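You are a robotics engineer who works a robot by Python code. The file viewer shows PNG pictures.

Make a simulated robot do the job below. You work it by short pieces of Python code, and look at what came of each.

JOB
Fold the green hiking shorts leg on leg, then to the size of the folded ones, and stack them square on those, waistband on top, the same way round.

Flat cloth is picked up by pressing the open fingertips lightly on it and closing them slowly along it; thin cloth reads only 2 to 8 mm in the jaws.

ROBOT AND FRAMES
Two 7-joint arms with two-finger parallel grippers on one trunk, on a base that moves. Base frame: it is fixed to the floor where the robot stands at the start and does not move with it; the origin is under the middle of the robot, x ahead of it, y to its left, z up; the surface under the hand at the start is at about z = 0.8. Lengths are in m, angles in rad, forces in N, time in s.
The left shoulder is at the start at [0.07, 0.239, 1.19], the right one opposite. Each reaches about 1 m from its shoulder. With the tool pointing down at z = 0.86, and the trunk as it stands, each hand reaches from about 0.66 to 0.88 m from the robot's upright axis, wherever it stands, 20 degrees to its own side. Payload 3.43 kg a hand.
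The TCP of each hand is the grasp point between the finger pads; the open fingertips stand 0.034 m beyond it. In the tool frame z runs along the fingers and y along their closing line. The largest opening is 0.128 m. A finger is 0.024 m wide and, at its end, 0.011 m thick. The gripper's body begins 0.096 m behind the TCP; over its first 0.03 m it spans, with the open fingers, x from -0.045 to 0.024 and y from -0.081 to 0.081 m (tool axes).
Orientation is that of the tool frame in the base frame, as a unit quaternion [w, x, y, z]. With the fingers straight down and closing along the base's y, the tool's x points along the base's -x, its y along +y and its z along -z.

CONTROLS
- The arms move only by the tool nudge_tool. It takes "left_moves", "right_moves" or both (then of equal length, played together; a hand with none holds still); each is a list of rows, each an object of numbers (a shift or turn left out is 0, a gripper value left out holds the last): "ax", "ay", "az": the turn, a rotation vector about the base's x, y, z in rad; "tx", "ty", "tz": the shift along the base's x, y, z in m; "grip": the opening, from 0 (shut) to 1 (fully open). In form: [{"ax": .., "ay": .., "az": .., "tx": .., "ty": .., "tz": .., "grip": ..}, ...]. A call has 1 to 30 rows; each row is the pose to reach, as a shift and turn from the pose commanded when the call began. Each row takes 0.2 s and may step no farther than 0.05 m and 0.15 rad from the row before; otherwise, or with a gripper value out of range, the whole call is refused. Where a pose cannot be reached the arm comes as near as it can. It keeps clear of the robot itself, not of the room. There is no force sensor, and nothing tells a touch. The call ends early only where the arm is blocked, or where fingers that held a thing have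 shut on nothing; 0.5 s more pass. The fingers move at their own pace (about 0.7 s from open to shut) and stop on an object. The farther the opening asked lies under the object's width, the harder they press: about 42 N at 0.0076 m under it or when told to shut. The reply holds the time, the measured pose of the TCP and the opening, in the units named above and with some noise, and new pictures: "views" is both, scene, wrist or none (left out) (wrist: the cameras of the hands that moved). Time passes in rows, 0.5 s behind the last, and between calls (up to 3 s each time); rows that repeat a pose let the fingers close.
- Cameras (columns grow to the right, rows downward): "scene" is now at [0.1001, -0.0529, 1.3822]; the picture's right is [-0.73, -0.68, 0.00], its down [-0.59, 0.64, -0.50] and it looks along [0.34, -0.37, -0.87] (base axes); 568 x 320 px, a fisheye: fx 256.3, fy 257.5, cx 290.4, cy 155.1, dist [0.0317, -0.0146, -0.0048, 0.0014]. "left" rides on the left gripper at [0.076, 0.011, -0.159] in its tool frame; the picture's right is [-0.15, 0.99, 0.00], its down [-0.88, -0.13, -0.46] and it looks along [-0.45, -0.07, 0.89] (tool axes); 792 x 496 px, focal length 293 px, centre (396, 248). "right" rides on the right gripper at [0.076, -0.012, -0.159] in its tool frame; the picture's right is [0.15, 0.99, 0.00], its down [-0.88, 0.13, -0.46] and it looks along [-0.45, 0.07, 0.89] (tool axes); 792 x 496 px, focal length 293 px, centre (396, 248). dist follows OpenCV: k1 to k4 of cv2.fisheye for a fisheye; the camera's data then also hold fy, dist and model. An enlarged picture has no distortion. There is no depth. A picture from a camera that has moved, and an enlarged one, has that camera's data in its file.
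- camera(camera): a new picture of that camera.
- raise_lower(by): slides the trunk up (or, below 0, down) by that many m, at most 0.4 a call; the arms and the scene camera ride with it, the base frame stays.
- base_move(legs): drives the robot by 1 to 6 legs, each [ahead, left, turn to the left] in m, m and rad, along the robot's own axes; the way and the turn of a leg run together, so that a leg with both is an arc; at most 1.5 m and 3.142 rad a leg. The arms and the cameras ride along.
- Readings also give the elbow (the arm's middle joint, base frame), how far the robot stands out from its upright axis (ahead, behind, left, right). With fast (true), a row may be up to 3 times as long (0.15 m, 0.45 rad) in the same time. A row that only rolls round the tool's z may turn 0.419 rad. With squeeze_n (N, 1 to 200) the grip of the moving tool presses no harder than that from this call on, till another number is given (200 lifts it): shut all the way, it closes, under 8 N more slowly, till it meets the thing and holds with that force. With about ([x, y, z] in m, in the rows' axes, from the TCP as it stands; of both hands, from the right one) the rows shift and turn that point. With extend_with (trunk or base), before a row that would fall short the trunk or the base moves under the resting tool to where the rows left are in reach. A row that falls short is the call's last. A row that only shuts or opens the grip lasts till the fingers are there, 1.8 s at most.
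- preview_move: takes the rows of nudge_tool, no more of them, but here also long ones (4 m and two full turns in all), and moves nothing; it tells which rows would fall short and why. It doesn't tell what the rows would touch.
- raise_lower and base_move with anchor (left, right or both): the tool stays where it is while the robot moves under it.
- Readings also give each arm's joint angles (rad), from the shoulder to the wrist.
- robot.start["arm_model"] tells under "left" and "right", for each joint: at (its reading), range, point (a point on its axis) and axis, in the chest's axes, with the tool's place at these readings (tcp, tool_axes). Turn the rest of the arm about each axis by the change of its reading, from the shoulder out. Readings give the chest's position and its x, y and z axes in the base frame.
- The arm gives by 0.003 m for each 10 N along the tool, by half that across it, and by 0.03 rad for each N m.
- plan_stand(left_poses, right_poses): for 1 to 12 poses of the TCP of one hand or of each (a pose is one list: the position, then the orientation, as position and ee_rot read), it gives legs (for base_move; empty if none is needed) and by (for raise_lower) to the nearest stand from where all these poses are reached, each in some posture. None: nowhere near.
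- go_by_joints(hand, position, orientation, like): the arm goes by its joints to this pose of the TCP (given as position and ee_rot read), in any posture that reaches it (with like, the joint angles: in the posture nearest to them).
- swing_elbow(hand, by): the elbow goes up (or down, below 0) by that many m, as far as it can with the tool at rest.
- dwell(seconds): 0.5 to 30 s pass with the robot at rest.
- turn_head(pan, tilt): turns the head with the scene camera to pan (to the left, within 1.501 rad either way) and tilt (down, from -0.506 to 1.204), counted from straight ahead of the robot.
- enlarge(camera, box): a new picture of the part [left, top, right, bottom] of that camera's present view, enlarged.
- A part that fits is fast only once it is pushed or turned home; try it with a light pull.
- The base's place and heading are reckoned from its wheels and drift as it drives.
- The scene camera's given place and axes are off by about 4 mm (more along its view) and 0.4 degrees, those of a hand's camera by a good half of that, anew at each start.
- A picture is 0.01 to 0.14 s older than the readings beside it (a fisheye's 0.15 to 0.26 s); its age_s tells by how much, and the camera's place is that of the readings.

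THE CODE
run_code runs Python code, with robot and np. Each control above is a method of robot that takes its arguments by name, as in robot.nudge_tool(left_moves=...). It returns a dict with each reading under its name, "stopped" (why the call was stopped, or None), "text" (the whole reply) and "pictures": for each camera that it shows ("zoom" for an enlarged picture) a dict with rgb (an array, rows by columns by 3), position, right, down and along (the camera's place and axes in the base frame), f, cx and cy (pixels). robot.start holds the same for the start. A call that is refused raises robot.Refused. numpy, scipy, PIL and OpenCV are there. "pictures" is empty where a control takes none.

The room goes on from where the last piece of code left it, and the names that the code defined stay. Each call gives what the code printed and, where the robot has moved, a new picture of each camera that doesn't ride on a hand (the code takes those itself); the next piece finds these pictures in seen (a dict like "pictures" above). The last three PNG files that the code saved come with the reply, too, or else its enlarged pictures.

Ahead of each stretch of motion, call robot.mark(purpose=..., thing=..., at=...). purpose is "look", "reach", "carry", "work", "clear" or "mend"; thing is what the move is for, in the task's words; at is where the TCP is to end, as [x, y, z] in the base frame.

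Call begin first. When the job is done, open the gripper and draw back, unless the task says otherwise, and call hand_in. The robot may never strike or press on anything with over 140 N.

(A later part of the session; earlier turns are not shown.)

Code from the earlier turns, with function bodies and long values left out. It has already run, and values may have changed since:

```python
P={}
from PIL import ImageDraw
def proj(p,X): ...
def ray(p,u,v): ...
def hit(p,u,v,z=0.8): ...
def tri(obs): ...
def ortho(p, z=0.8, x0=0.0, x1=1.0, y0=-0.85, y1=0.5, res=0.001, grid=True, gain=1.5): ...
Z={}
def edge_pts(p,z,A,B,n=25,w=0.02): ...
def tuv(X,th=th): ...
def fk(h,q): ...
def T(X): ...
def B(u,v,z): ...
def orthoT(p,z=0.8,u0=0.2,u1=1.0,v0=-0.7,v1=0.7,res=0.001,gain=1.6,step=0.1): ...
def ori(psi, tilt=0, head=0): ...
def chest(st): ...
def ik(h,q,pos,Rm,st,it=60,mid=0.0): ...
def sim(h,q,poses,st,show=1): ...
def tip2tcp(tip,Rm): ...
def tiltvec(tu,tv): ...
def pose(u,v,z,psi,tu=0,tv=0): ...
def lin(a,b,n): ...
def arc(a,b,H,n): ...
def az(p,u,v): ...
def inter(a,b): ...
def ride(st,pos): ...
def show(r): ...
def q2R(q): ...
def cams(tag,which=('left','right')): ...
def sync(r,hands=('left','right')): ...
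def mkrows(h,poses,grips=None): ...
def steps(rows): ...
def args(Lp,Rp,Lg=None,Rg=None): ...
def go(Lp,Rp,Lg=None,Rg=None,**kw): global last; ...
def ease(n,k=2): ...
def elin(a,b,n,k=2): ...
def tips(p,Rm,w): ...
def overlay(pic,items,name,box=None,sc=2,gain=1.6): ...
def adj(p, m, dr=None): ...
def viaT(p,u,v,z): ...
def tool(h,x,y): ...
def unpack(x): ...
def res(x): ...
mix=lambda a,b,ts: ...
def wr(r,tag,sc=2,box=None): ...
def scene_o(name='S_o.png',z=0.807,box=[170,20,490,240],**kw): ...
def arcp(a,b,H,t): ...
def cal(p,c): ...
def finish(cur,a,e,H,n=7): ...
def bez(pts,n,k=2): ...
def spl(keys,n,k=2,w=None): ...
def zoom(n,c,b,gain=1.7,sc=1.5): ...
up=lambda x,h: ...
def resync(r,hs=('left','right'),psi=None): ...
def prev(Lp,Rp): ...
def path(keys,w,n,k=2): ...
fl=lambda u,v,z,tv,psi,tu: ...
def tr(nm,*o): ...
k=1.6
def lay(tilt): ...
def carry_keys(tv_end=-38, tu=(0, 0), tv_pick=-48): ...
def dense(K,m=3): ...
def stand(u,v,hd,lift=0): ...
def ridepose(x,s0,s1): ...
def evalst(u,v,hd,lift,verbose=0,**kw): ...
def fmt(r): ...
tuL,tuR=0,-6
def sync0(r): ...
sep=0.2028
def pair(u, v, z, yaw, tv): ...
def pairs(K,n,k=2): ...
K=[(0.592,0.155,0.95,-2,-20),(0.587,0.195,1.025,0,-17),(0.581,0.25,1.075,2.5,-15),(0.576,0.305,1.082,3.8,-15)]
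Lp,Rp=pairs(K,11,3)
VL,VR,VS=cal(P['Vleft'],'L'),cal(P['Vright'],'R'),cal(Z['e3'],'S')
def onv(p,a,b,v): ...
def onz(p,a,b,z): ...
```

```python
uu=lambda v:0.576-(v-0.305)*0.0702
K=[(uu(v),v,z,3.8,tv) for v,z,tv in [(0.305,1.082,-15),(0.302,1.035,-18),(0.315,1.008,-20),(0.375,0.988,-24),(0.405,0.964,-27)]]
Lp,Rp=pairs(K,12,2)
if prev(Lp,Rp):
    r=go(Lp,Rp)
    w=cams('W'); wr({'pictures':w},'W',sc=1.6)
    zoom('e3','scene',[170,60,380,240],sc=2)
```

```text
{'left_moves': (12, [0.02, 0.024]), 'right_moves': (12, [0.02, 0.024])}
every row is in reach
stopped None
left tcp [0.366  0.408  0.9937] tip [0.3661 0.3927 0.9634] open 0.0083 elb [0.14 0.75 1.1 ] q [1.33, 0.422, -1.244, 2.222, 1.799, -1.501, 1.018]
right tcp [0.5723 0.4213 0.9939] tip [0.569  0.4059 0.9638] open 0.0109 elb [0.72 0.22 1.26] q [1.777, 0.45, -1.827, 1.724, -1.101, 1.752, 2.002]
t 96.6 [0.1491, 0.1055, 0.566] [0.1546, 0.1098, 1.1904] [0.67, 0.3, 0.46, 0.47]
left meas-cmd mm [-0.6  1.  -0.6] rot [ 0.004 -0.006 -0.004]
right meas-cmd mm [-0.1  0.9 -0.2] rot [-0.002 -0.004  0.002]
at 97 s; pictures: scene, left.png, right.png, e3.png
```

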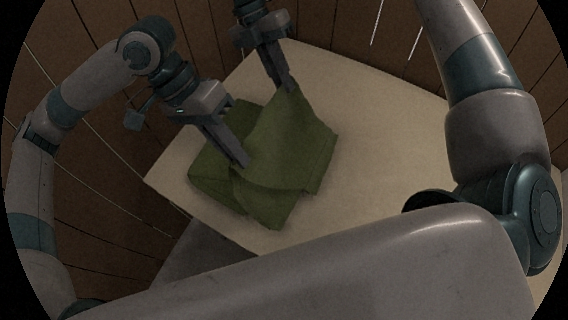

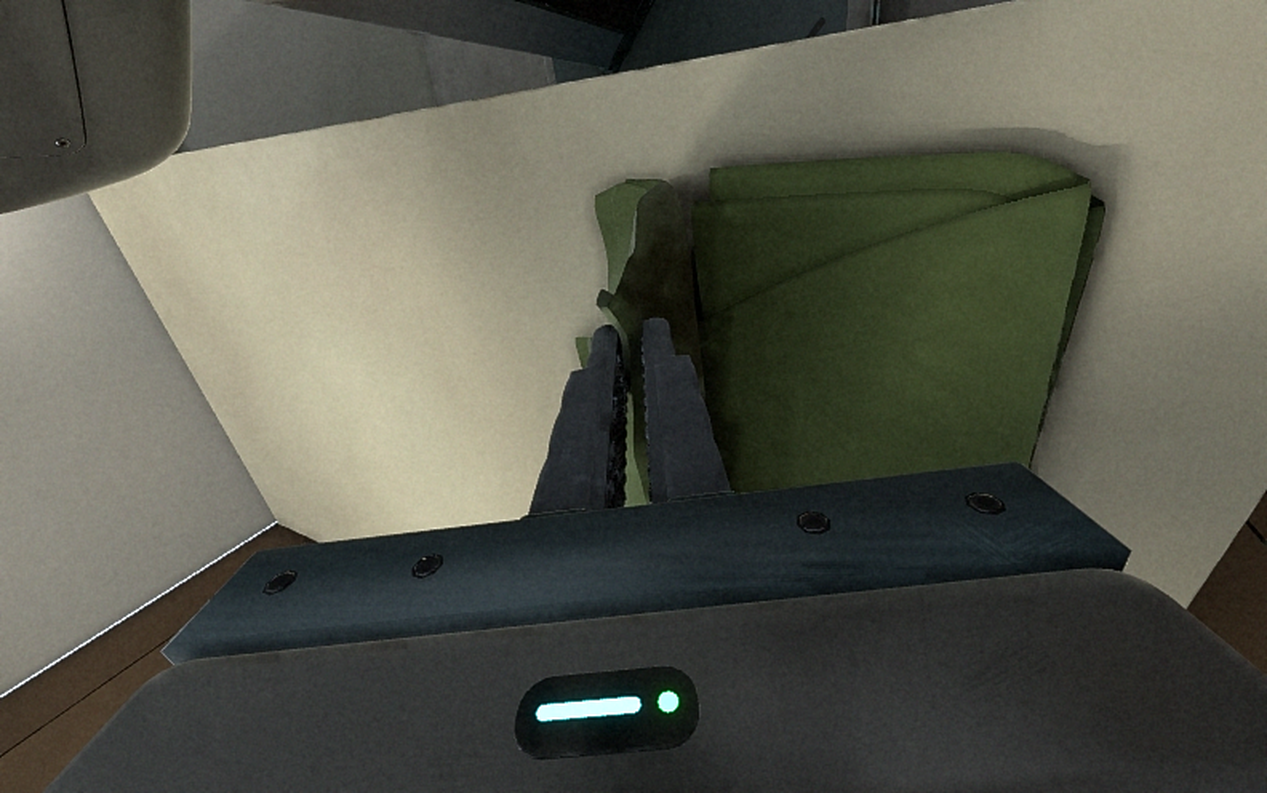

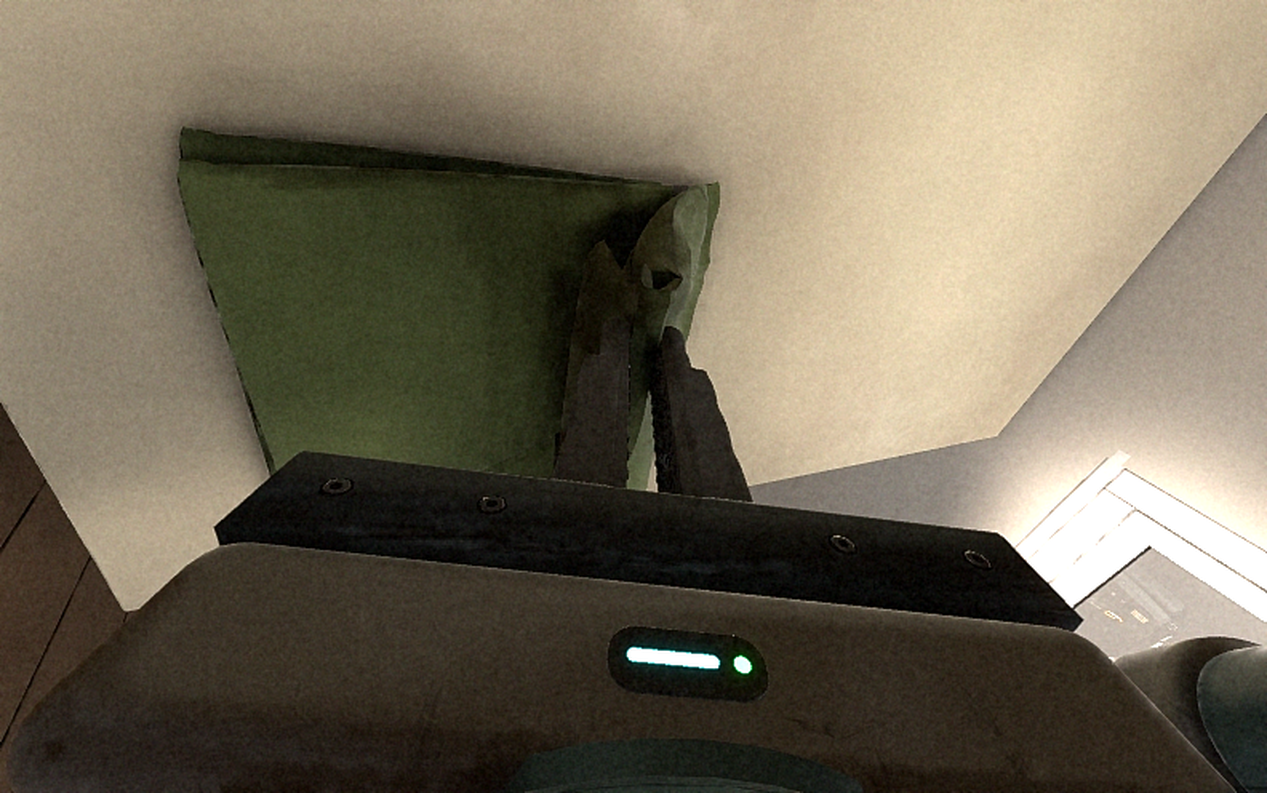

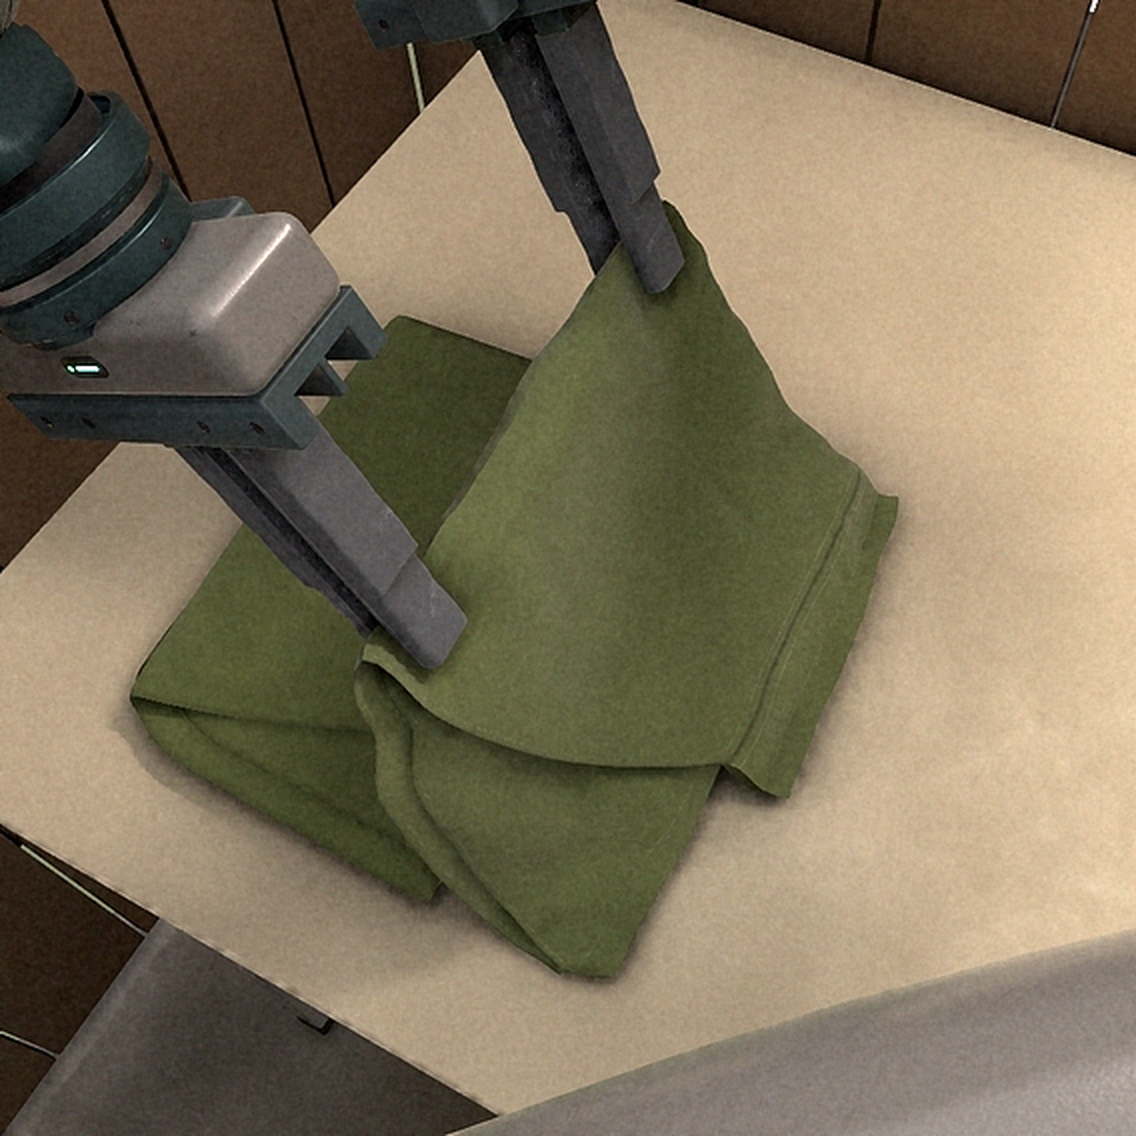

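```python
WL,WR,WS=cal(P['Wleft'],'L'),cal(P['Wright'],'R'),cal(Z['e3'],'S')
tr('waist far',(WR,719/k,183/k),(WS,898/2,496/2))
tr('waist near',(WL,576/k,338/k),(WS,788/2,797/2))
tr('hem outer',(WL,595/k,195/k),(WS,615/2,975/2))
tr('ref fold far',(WR,180/k,162/k),(WS,400/2,316/2))
tr('ref fold near',(WL,1090/k,181/k),(WS,131/2,698/2))
zoom('zr','right',[320,95,470,215],gain=4.0,sc=1.7);zoom('zl','left',[360,90,520,320],gain=3.5,sc=1.7)
```

```text
waist far [0.6211 0.275  0.8081] [[-0.9, 0.5], [0.9, -0.4]]
waist near [0.4298 0.2549 0.8129] [[-0.0, -0.7], [0.3, -0.8]]
hem outer [0.3169 0.2885 0.8093] [[0.0, -0.6], [0.4, -0.6]]
ref fold far [0.5875 0.5803 0.8264] [[-2.2, 0.6], [1.1, 0.3]]
ref fold near [0.3214 0.5645 0.8195] [[1.2, -1.8], [1.0, -0.9]]
at 97 s; pictures: zr.png, zl.png
```

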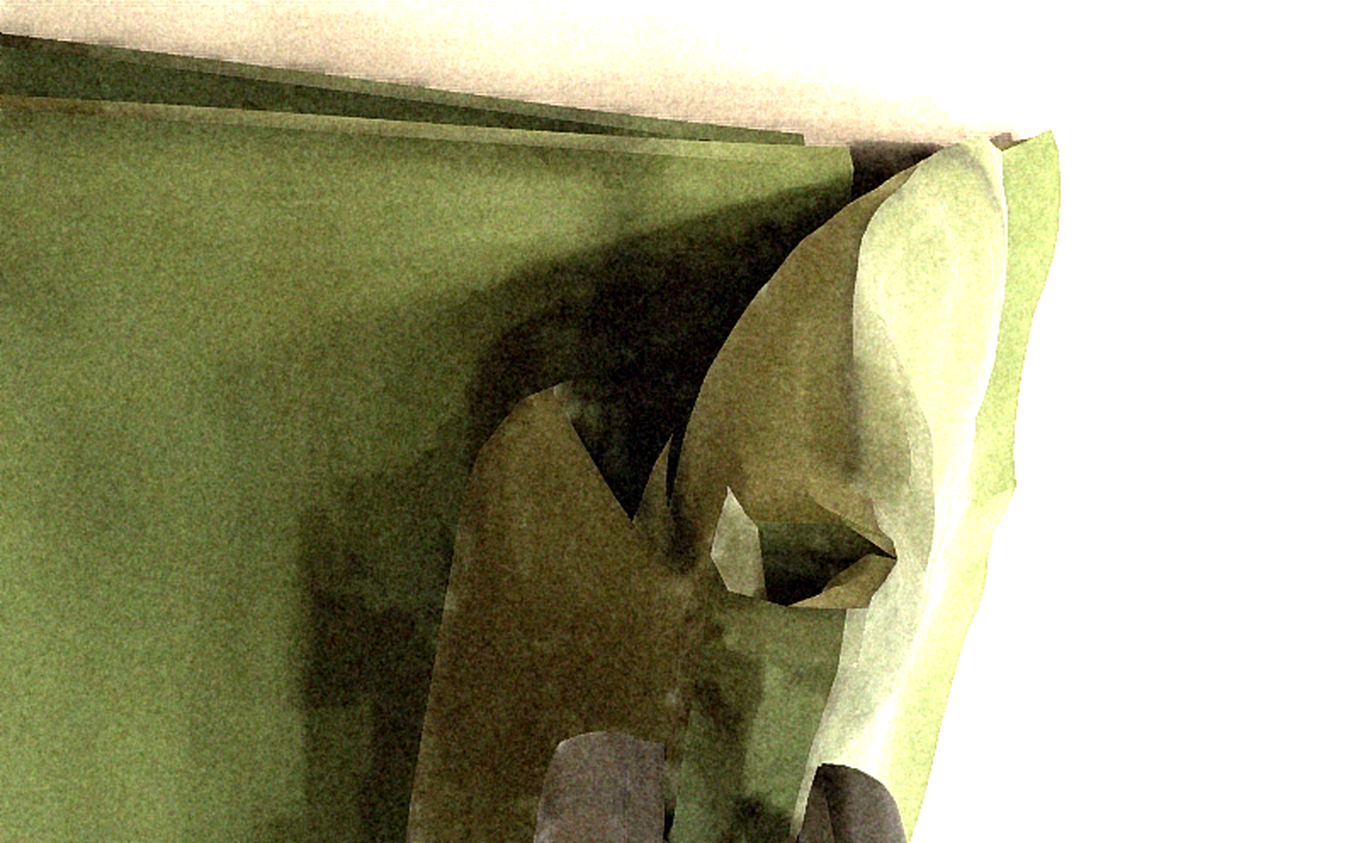

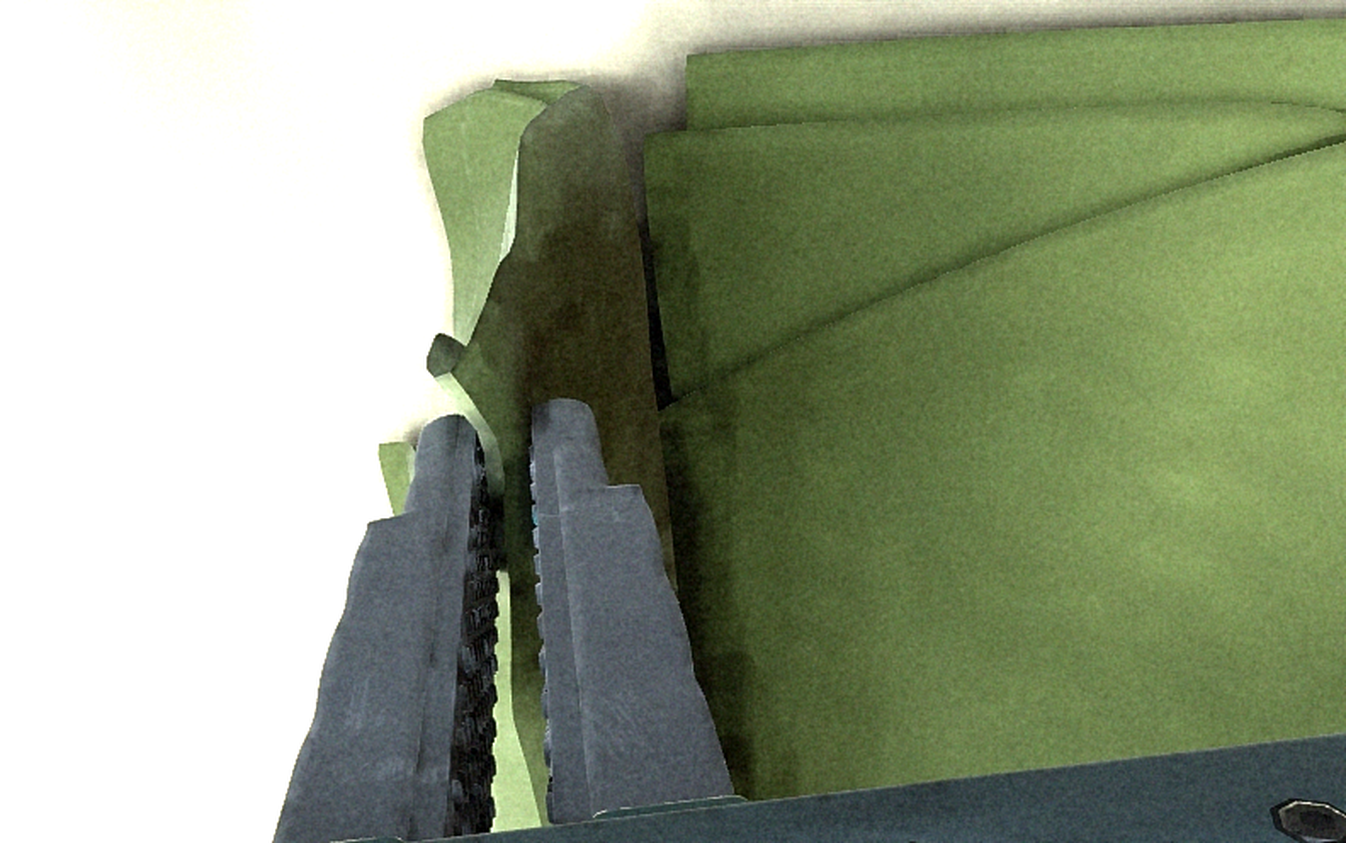

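```python
K=[(uu(v),v,z,3.8,tv) for v,z,tv in [(0.405,0.964,-27),(0.46,0.928,-32),(0.515,0.882,-37),(0.542,0.849,-41)]]
Lp,Rp=pairs(K,10,2)
if prev(Lp,Rp):
    r=go(Lp,Rp)
    w=cams('X'); wr({'pictures':w},'X',sc=1.6)
    zoom('e3','scene',[160,70,350,235],sc=2)
```

```text
{'left_moves': (10, [0.024, 0.034]), 'right_moves': (10, [0.024, 0.034])}
every row is in reach
stopped None
left tcp [0.356  0.5514 0.8739] tip [0.356  0.529  0.8483] open 0.0082 elb [0.02 0.75 1.02] q [1.059, 0.663, -1.208, 1.833, 1.883, -1.513, 0.328]
right tcp [0.5623 0.5651 0.8743] tip [0.5592 0.5429 0.8487] open 0.0083 elb [0.58 0.39 1.16] q [1.525, -0.087, -2.009, 0.768, -1.129, 1.941, 1.587]
t 100.8 [0.1491, 0.1055, 0.566] [0.1539, 0.1113, 1.189] [0.81, 0.3, 0.56, 0.3]
left meas-cmd mm [-1.   0.5 -0.8] rot [-0.002  0.002  0.001]
right meas-cmd mm [-0.3  0.8 -0.2] rot [ 0.002 -0.005  0.001]
at 101 s; pictures: scene, left.png, right.png, e3.png
```

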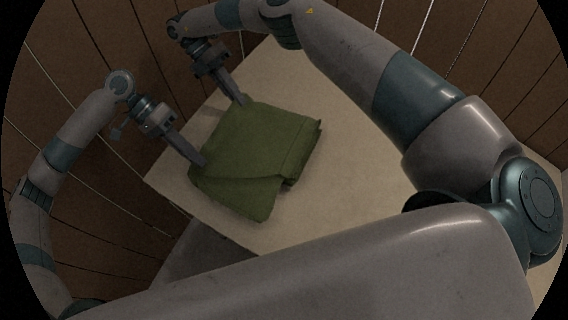

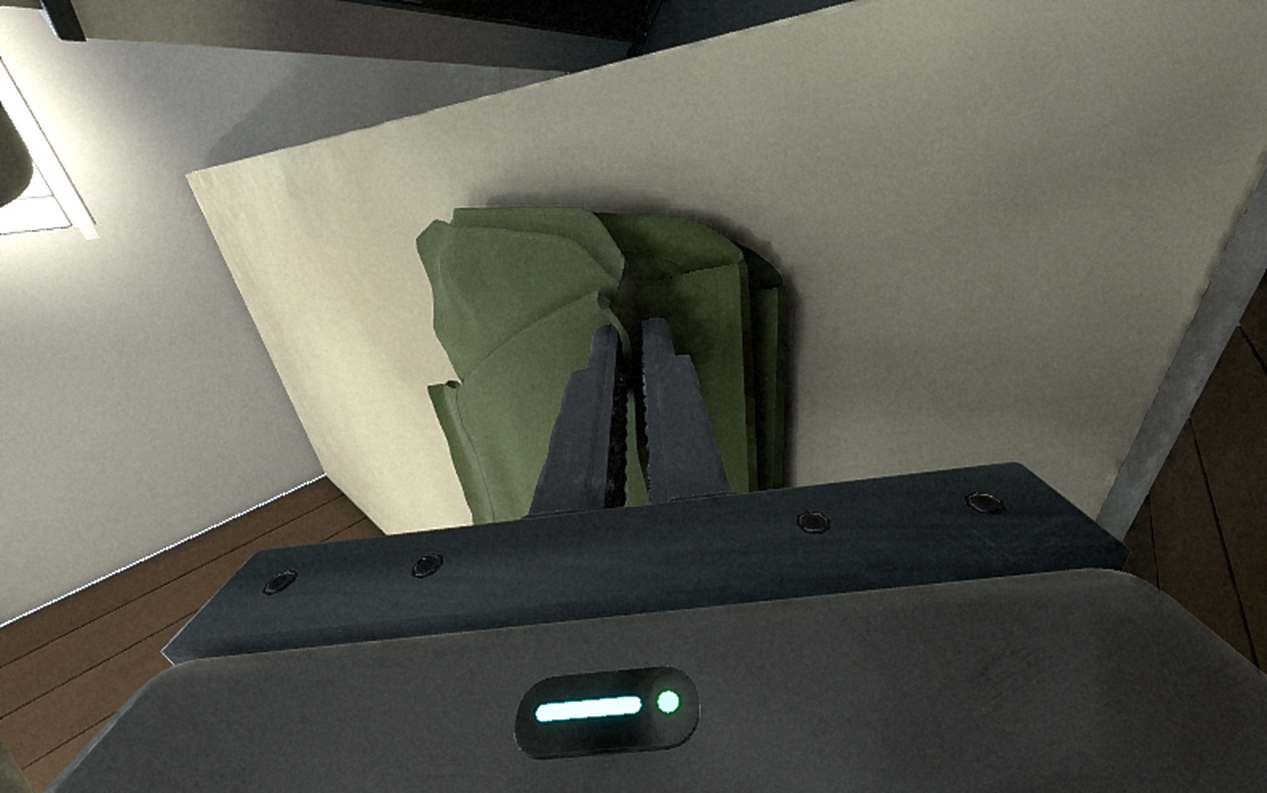

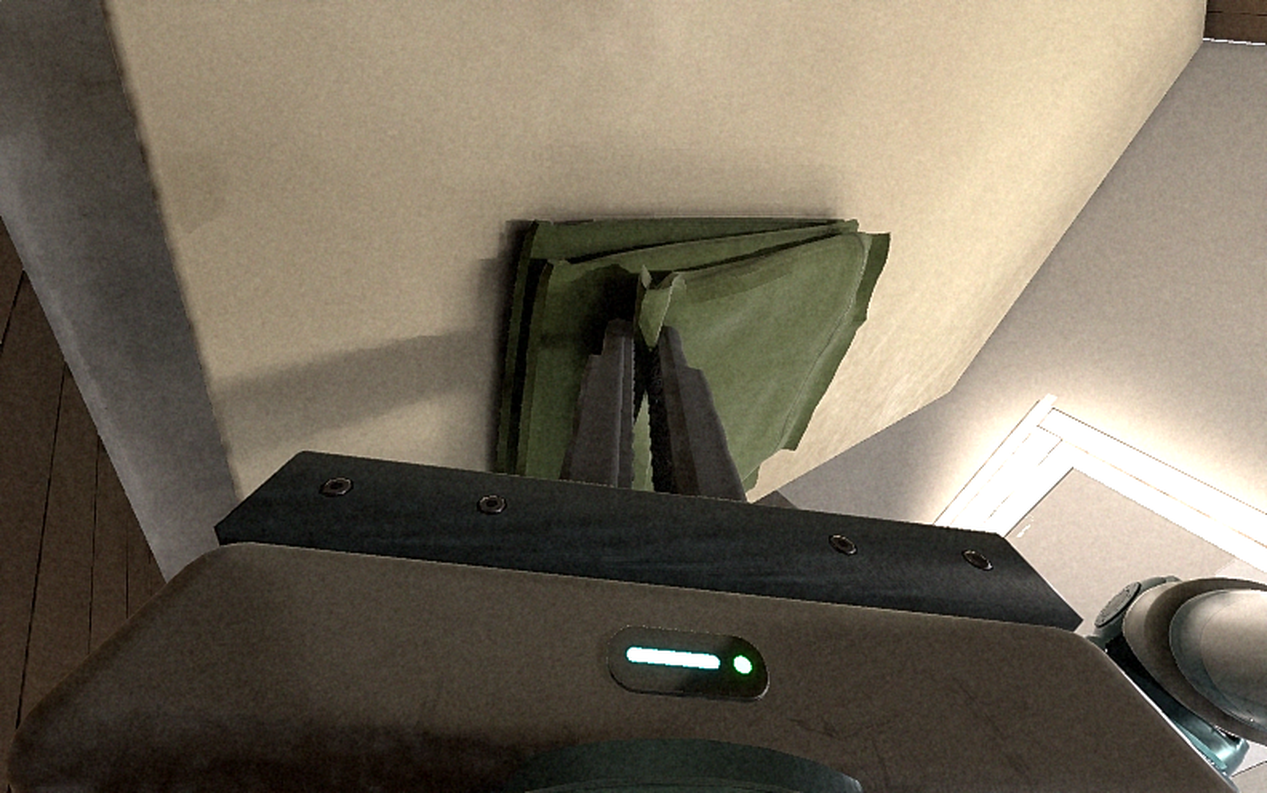

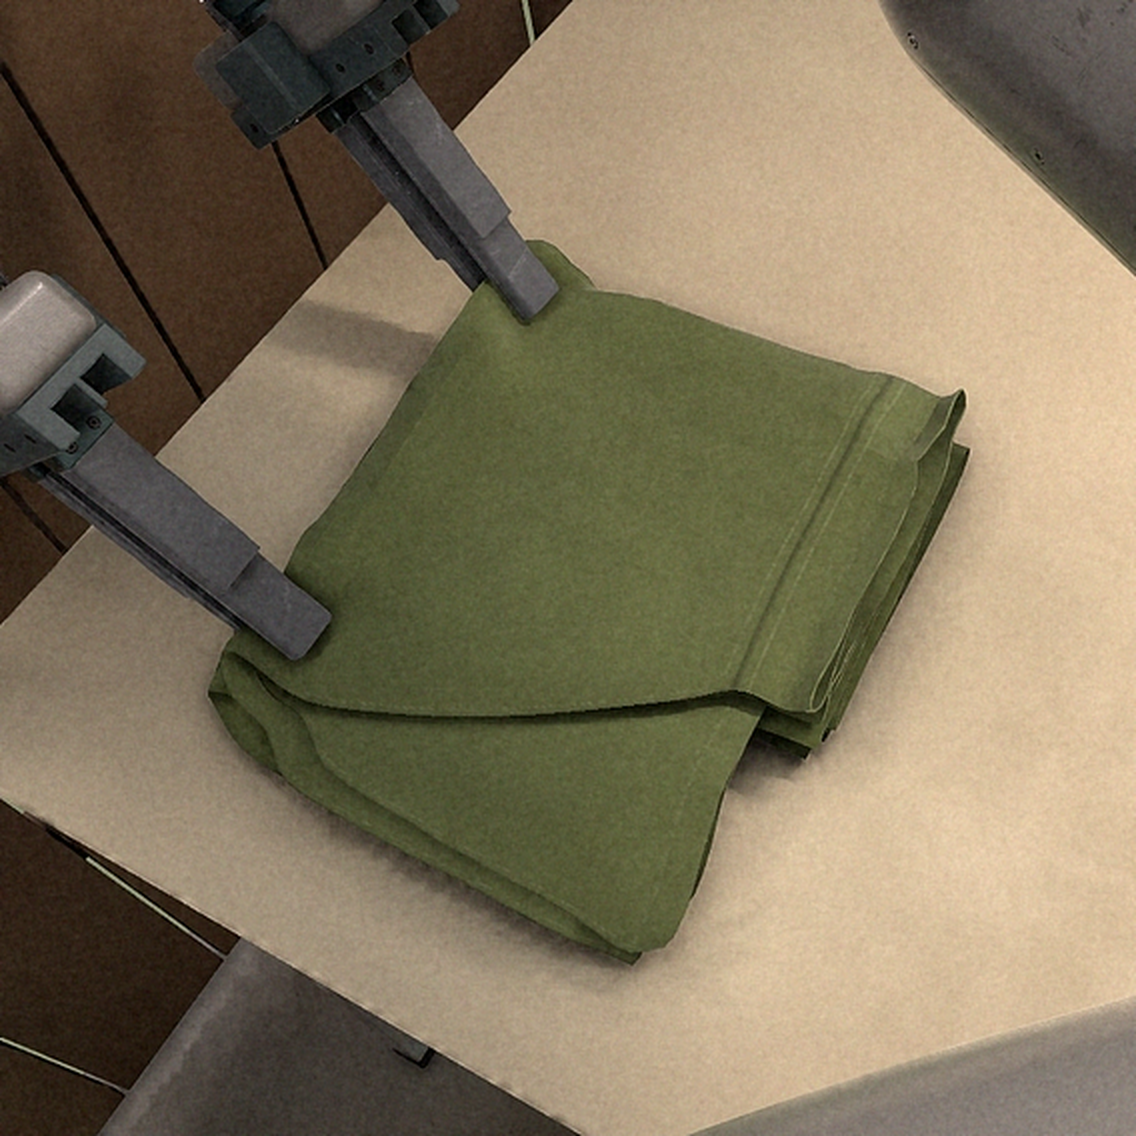

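```python
XL,XR,XS=cal(P['Xleft'],'L'),cal(P['Xright'],'R'),cal(Z['e3'],'S')
tr('waist far',(XR,890/k,234/k),(XS,962/2,391/2))
tr('waist near',(XL,428/k,386/k),(XS,815/2,712/2))
tr('hem low',(XL,454/k,209/k),(XS,636/2,963/2))
tr('fold near',(XL,601/k,293/k),(XS,228/2,645/2))
tr('ref fold near',(XL,741/k,260/k),(XS,209/2,693/2))
tr('ref waist far low',(XR,857/k,221/k),(XS,970/2,448/2))
print(onz(XS,535/2,240/2,0.865))
im=orthoT(XS,z=0.838,u0=0.25,u1=0.7,v0=0.22,v1=0.67,res=0.0004,step=0.05)
REF=[(0.614,0.321),(0.588,0.581),(0.321,0.564),(0.305,0.52),(0.305,0.378),(0.324,0.367),(0.402,0.372),(0.425,0.306),(0.614,0.321)]
def drawref(im,u1=0.7,v1=0.67,res=0.0004):
    ImageDraw.Draw(im).line([((v1-v)/res,(u1-u)/res) for u,v in REF],fill=(255,0,0),width=1); return im
drawref(im).save('S_o.png')
```

```text
waist far [0.6163 0.3325 0.8437] [[-1.1, 0.7], [0.8, -1.0]]
waist near [0.4269 0.3158 0.8533] [[0.0, -1.1], [0.4, -1.5]]
hem low [0.3071 0.3369 0.8094] [[0.1, 1.1], [-0.6, 1.2]]
fold near [0.328  0.5386 0.8738] [[-0.1, 3.9], [-1.2, 2.4]]
ref fold near [0.3214 0.5648 0.8211] [[0.3, -2.6], [0.9, -1.5]]
ref waist far low [0.6131 0.3205 0.8114] [[-3.4, 2.2], [2.7, -3.1]]
[0.584 0.556 0.865]
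at 101 s; pictures: S_o.png
```

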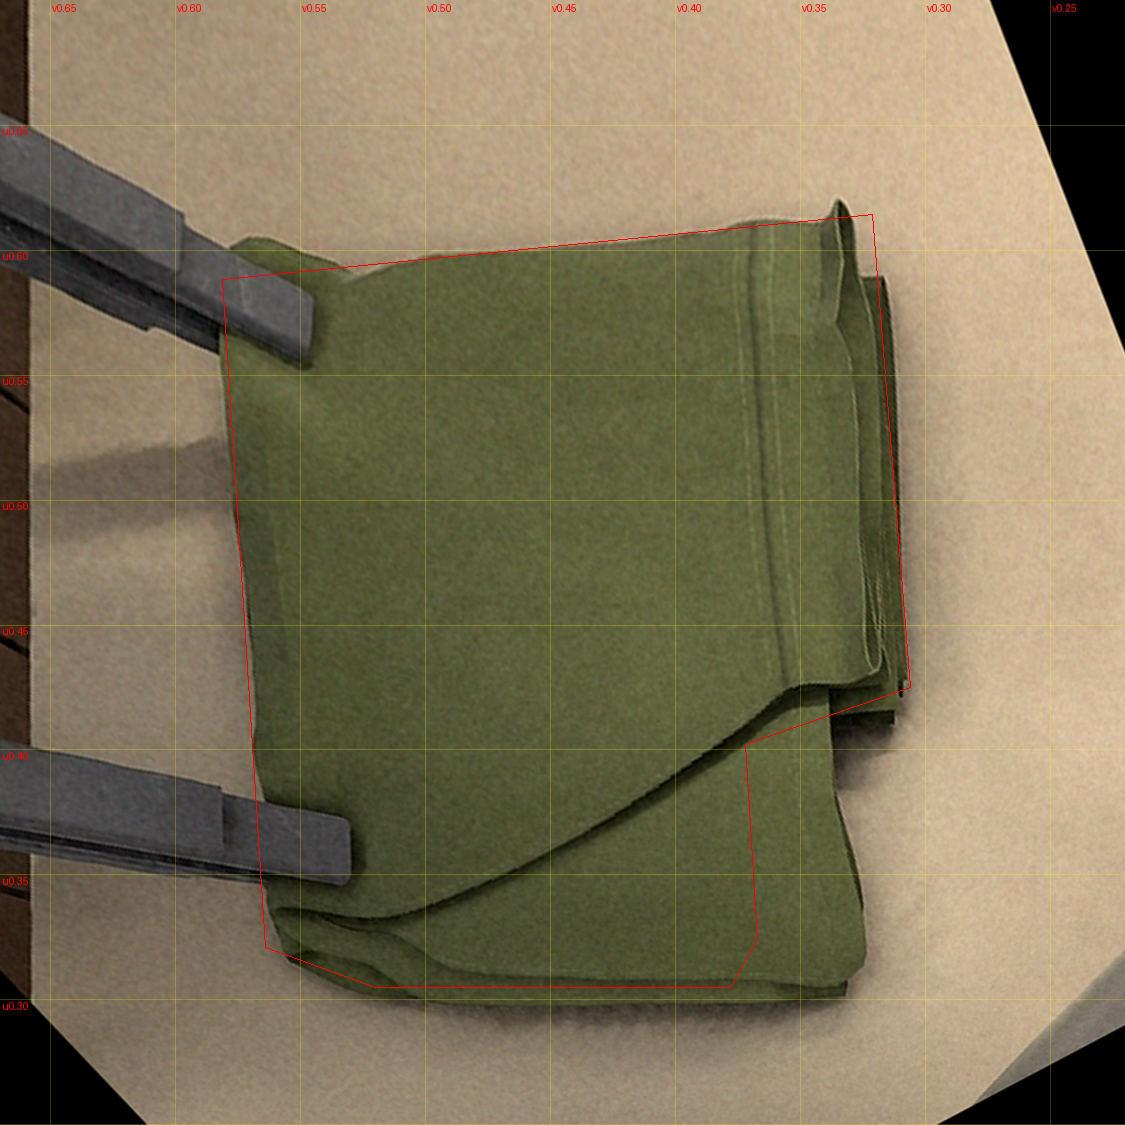

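```python
K=[(0.544,0.844,-41),(0.543,0.845,-41),(0.541,0.850,-40),(0.546,0.854,-39),(0.562,0.858,-36),(0.582,0.866,-31),(0.598,0.882,-26),(0.606,0.91,-20)]
pp=[pair(uu(v),v,z,3.8,tv) for v,z,tv in K]; Lp=[np.array(p[0]) for p in pp]; Rp=[np.array(p[1]) for p in pp]
g=[None,0.016,0.028,0.036,0.04,0.04,0.04,0.04]
if prev(Lp,Rp):
    robot.mark(purpose='clear',thing='folded green hiking shorts',at=list(pose(*Lp[-1])[0]))
    r=go(Lp,Rp,g,g)
    w=cams('Y'); wr({'pictures':w},'Y',sc=1.6)
    zoom('e3','scene',[160,70,350,235],sc=2)
```

```text
{'left_moves': (8, [0.03, 0.105]), 'right_moves': (8, [0.03, 0.105])}
every row is in reach
stopped None
left tcp [0.352  0.6048 0.9405] tip [0.3521 0.5931 0.9086] open 0.0403 elb [0.03 0.77 1.1 ] q [1.279, 0.688, -1.244, 1.955, 1.733, -1.641, 0.49]
right tcp [0.5589 0.6183 0.9415] tip [0.5553 0.6066 0.9098] open 0.0401 elb [0.61 0.36 1.23] q [1.676, 0.028, -1.888, 1.005, -1.141, 1.688, 1.696]
t 102.9 [0.1491, 0.1054, 0.566] [0.1542, 0.1113, 1.1905] [0.79, 0.3, 0.57, 0.31]
left meas-cmd mm [-0.5  0.6 -1.4] rot [-0.003 -0.002 -0.   ]
right meas-cmd mm [ 0.5  0.7 -0.3] rot [-0.003  0.001 -0.003]
at 103 s; pictures: scene, left.png, right.png, e3.png
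```

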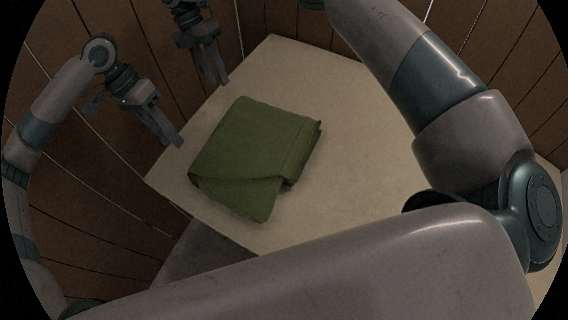

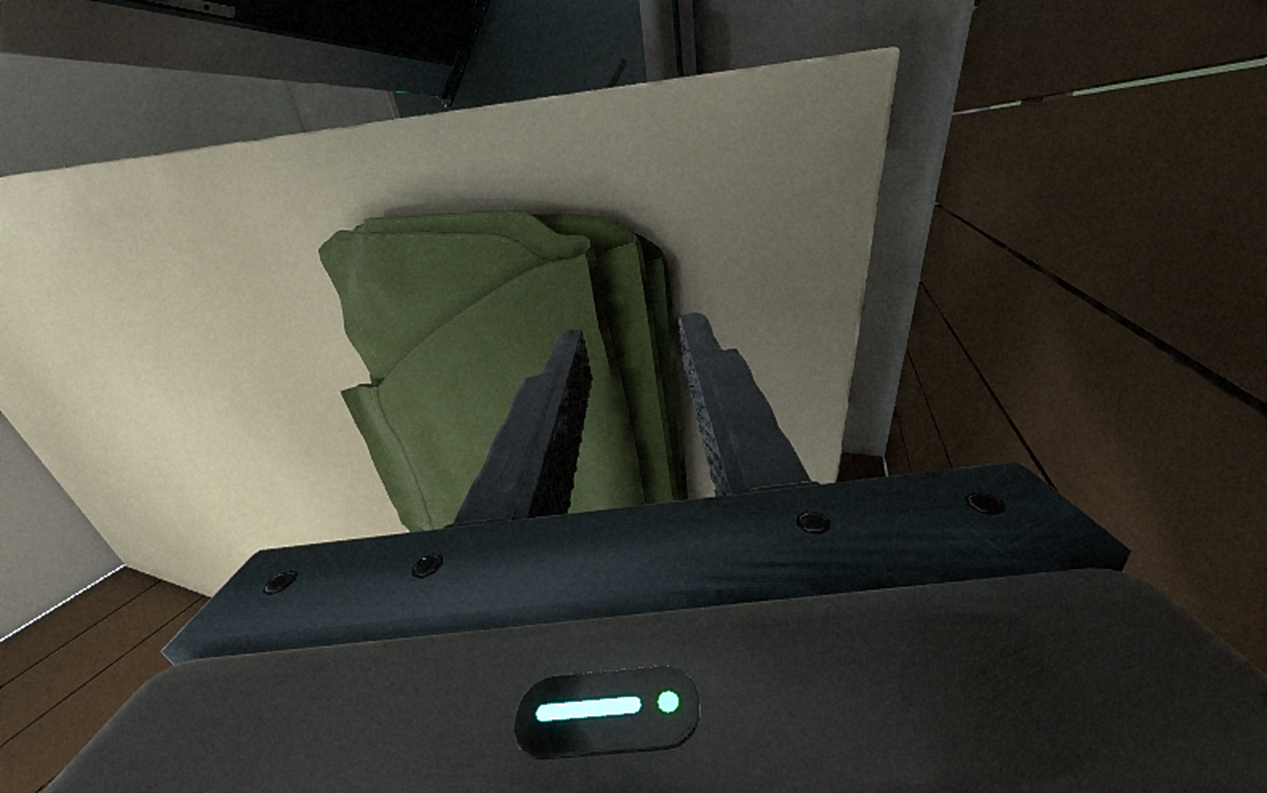

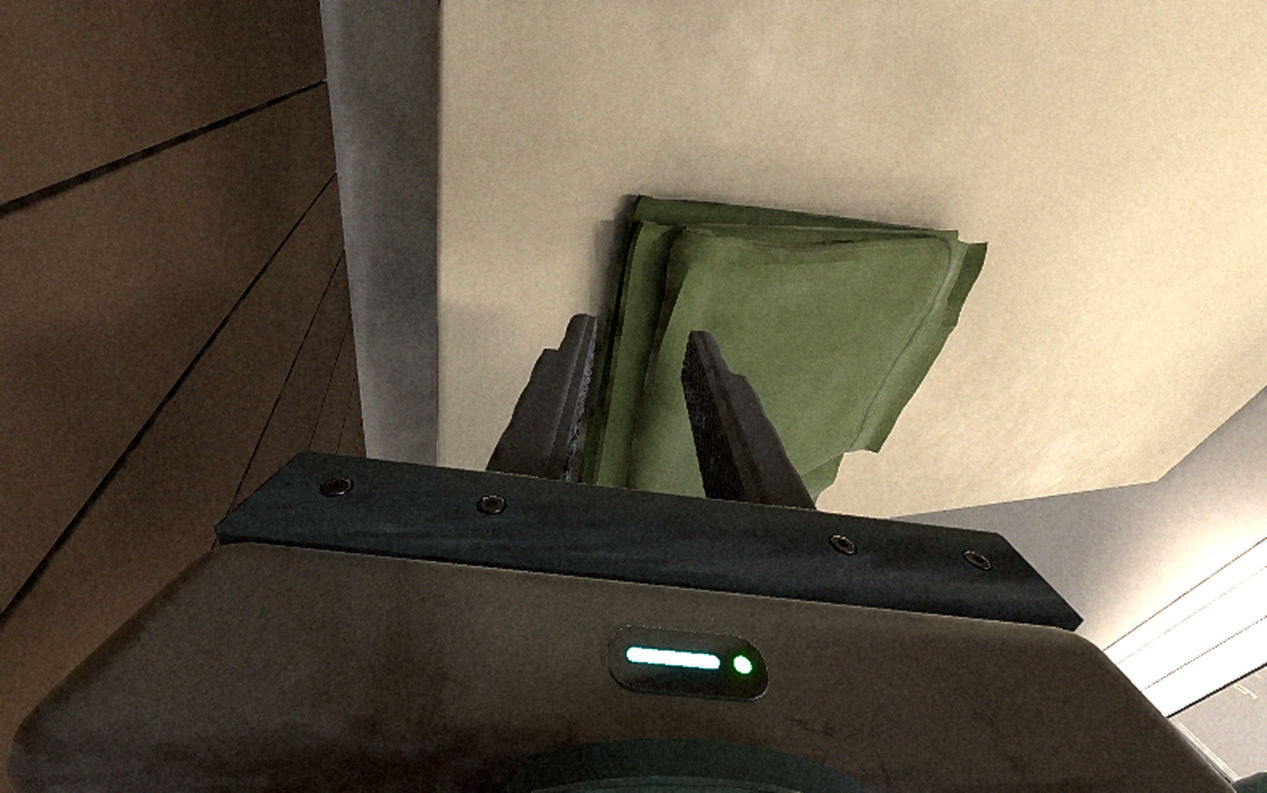

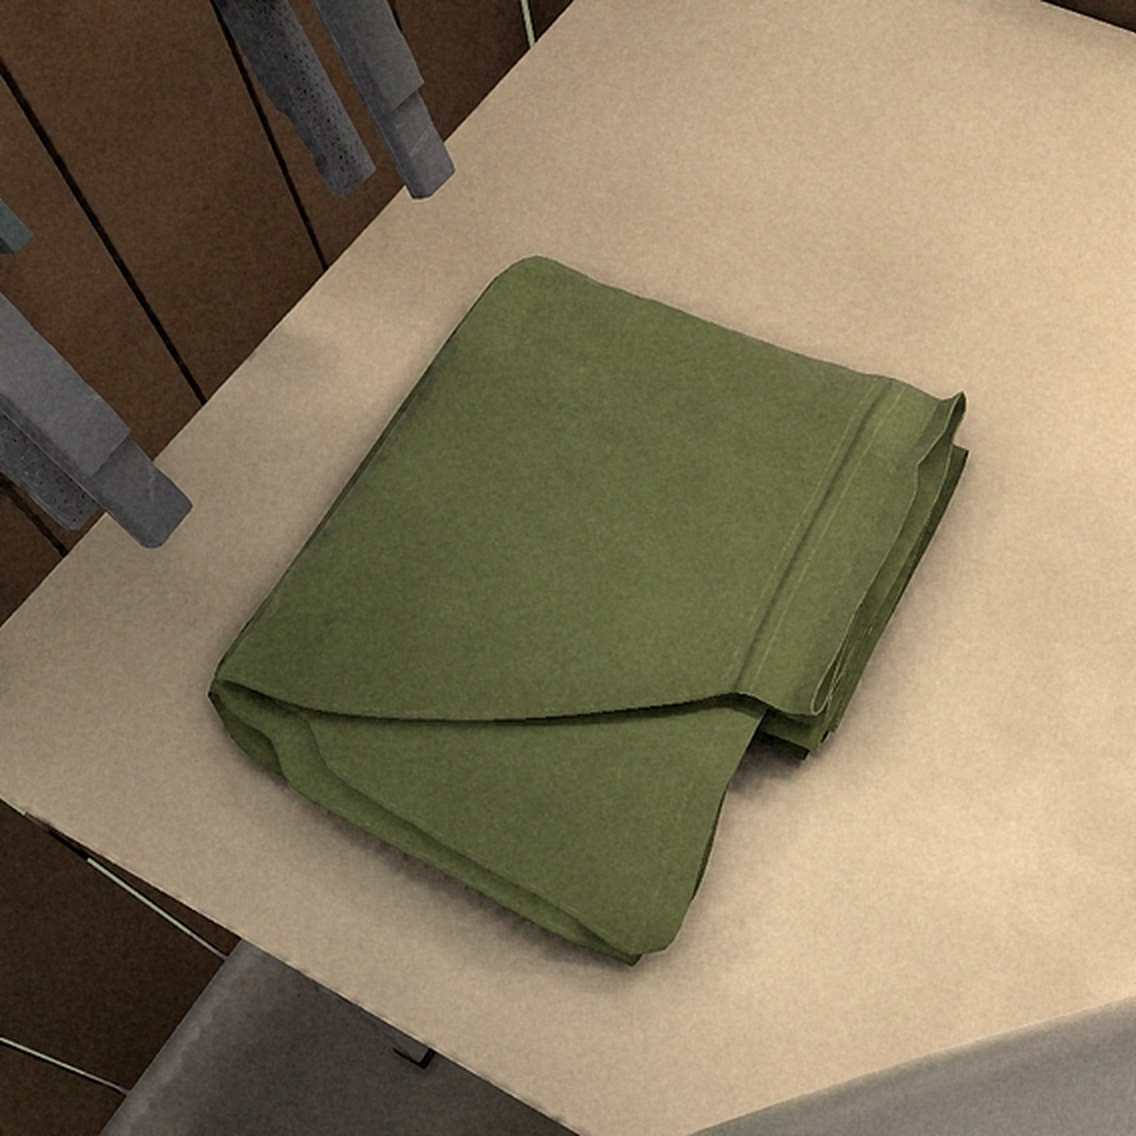

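```python
YL,YR,YS=cal(P['Yleft'],'L'),cal(P['Yright'],'R'),cal(Z['e3'],'S')
tr('waist far',(YR,987/k,243/k),(YS,962/2,394/2))
tr('waist near',(YL,341/k,391/k),(YS,815/2,714/2))
tr('hem low',(YL,366/k,218/k),(YS,636/2,964/2))
tr('fold near',(YL,588/k,243/k),(YS,218/2,683/2))
tr('fold far',(YR,686/k,229/k),(YS,530/2,257/2))
tr('ref fold near',(YL,637/k,236/k),(YS,209/2,695/2))
drawref(orthoT(YS,z=0.84,u0=0.25,u1=0.7,v0=0.22,v1=0.67,res=0.0004,step=0.05)).save('S_o.png')
zoom('zl','left',[190,110,450,340],gain=2.4,sc=1.8);zoom('zr','right',[360,100,640,320],gain=2.2,sc=1.8)
```

```text
waist far [0.6165 0.3323 0.8424] [[-0.9, 0.5], [0.7, -0.7]]
waist near [0.4272 0.3157 0.8524] [[-0.1, -0.9], [0.5, -1.4]]
hem low [0.3079 0.3394 0.7983] [[0.3, 2.0], [-1.4, 2.3]]
fold near [0.3198 0.5481 0.8485] [[0.0, 0.7], [-0.3, 0.5]]
fold far [0.592  0.5668 0.8419] [[-1.7, 1.3], [1.6, -0.7]]
ref fold near [0.3204 0.5658 0.8196] [[0.0, -0.7], [0.4, -0.6]]
at 103 s; pictures: S_o.png, zl.png, zr.png
```

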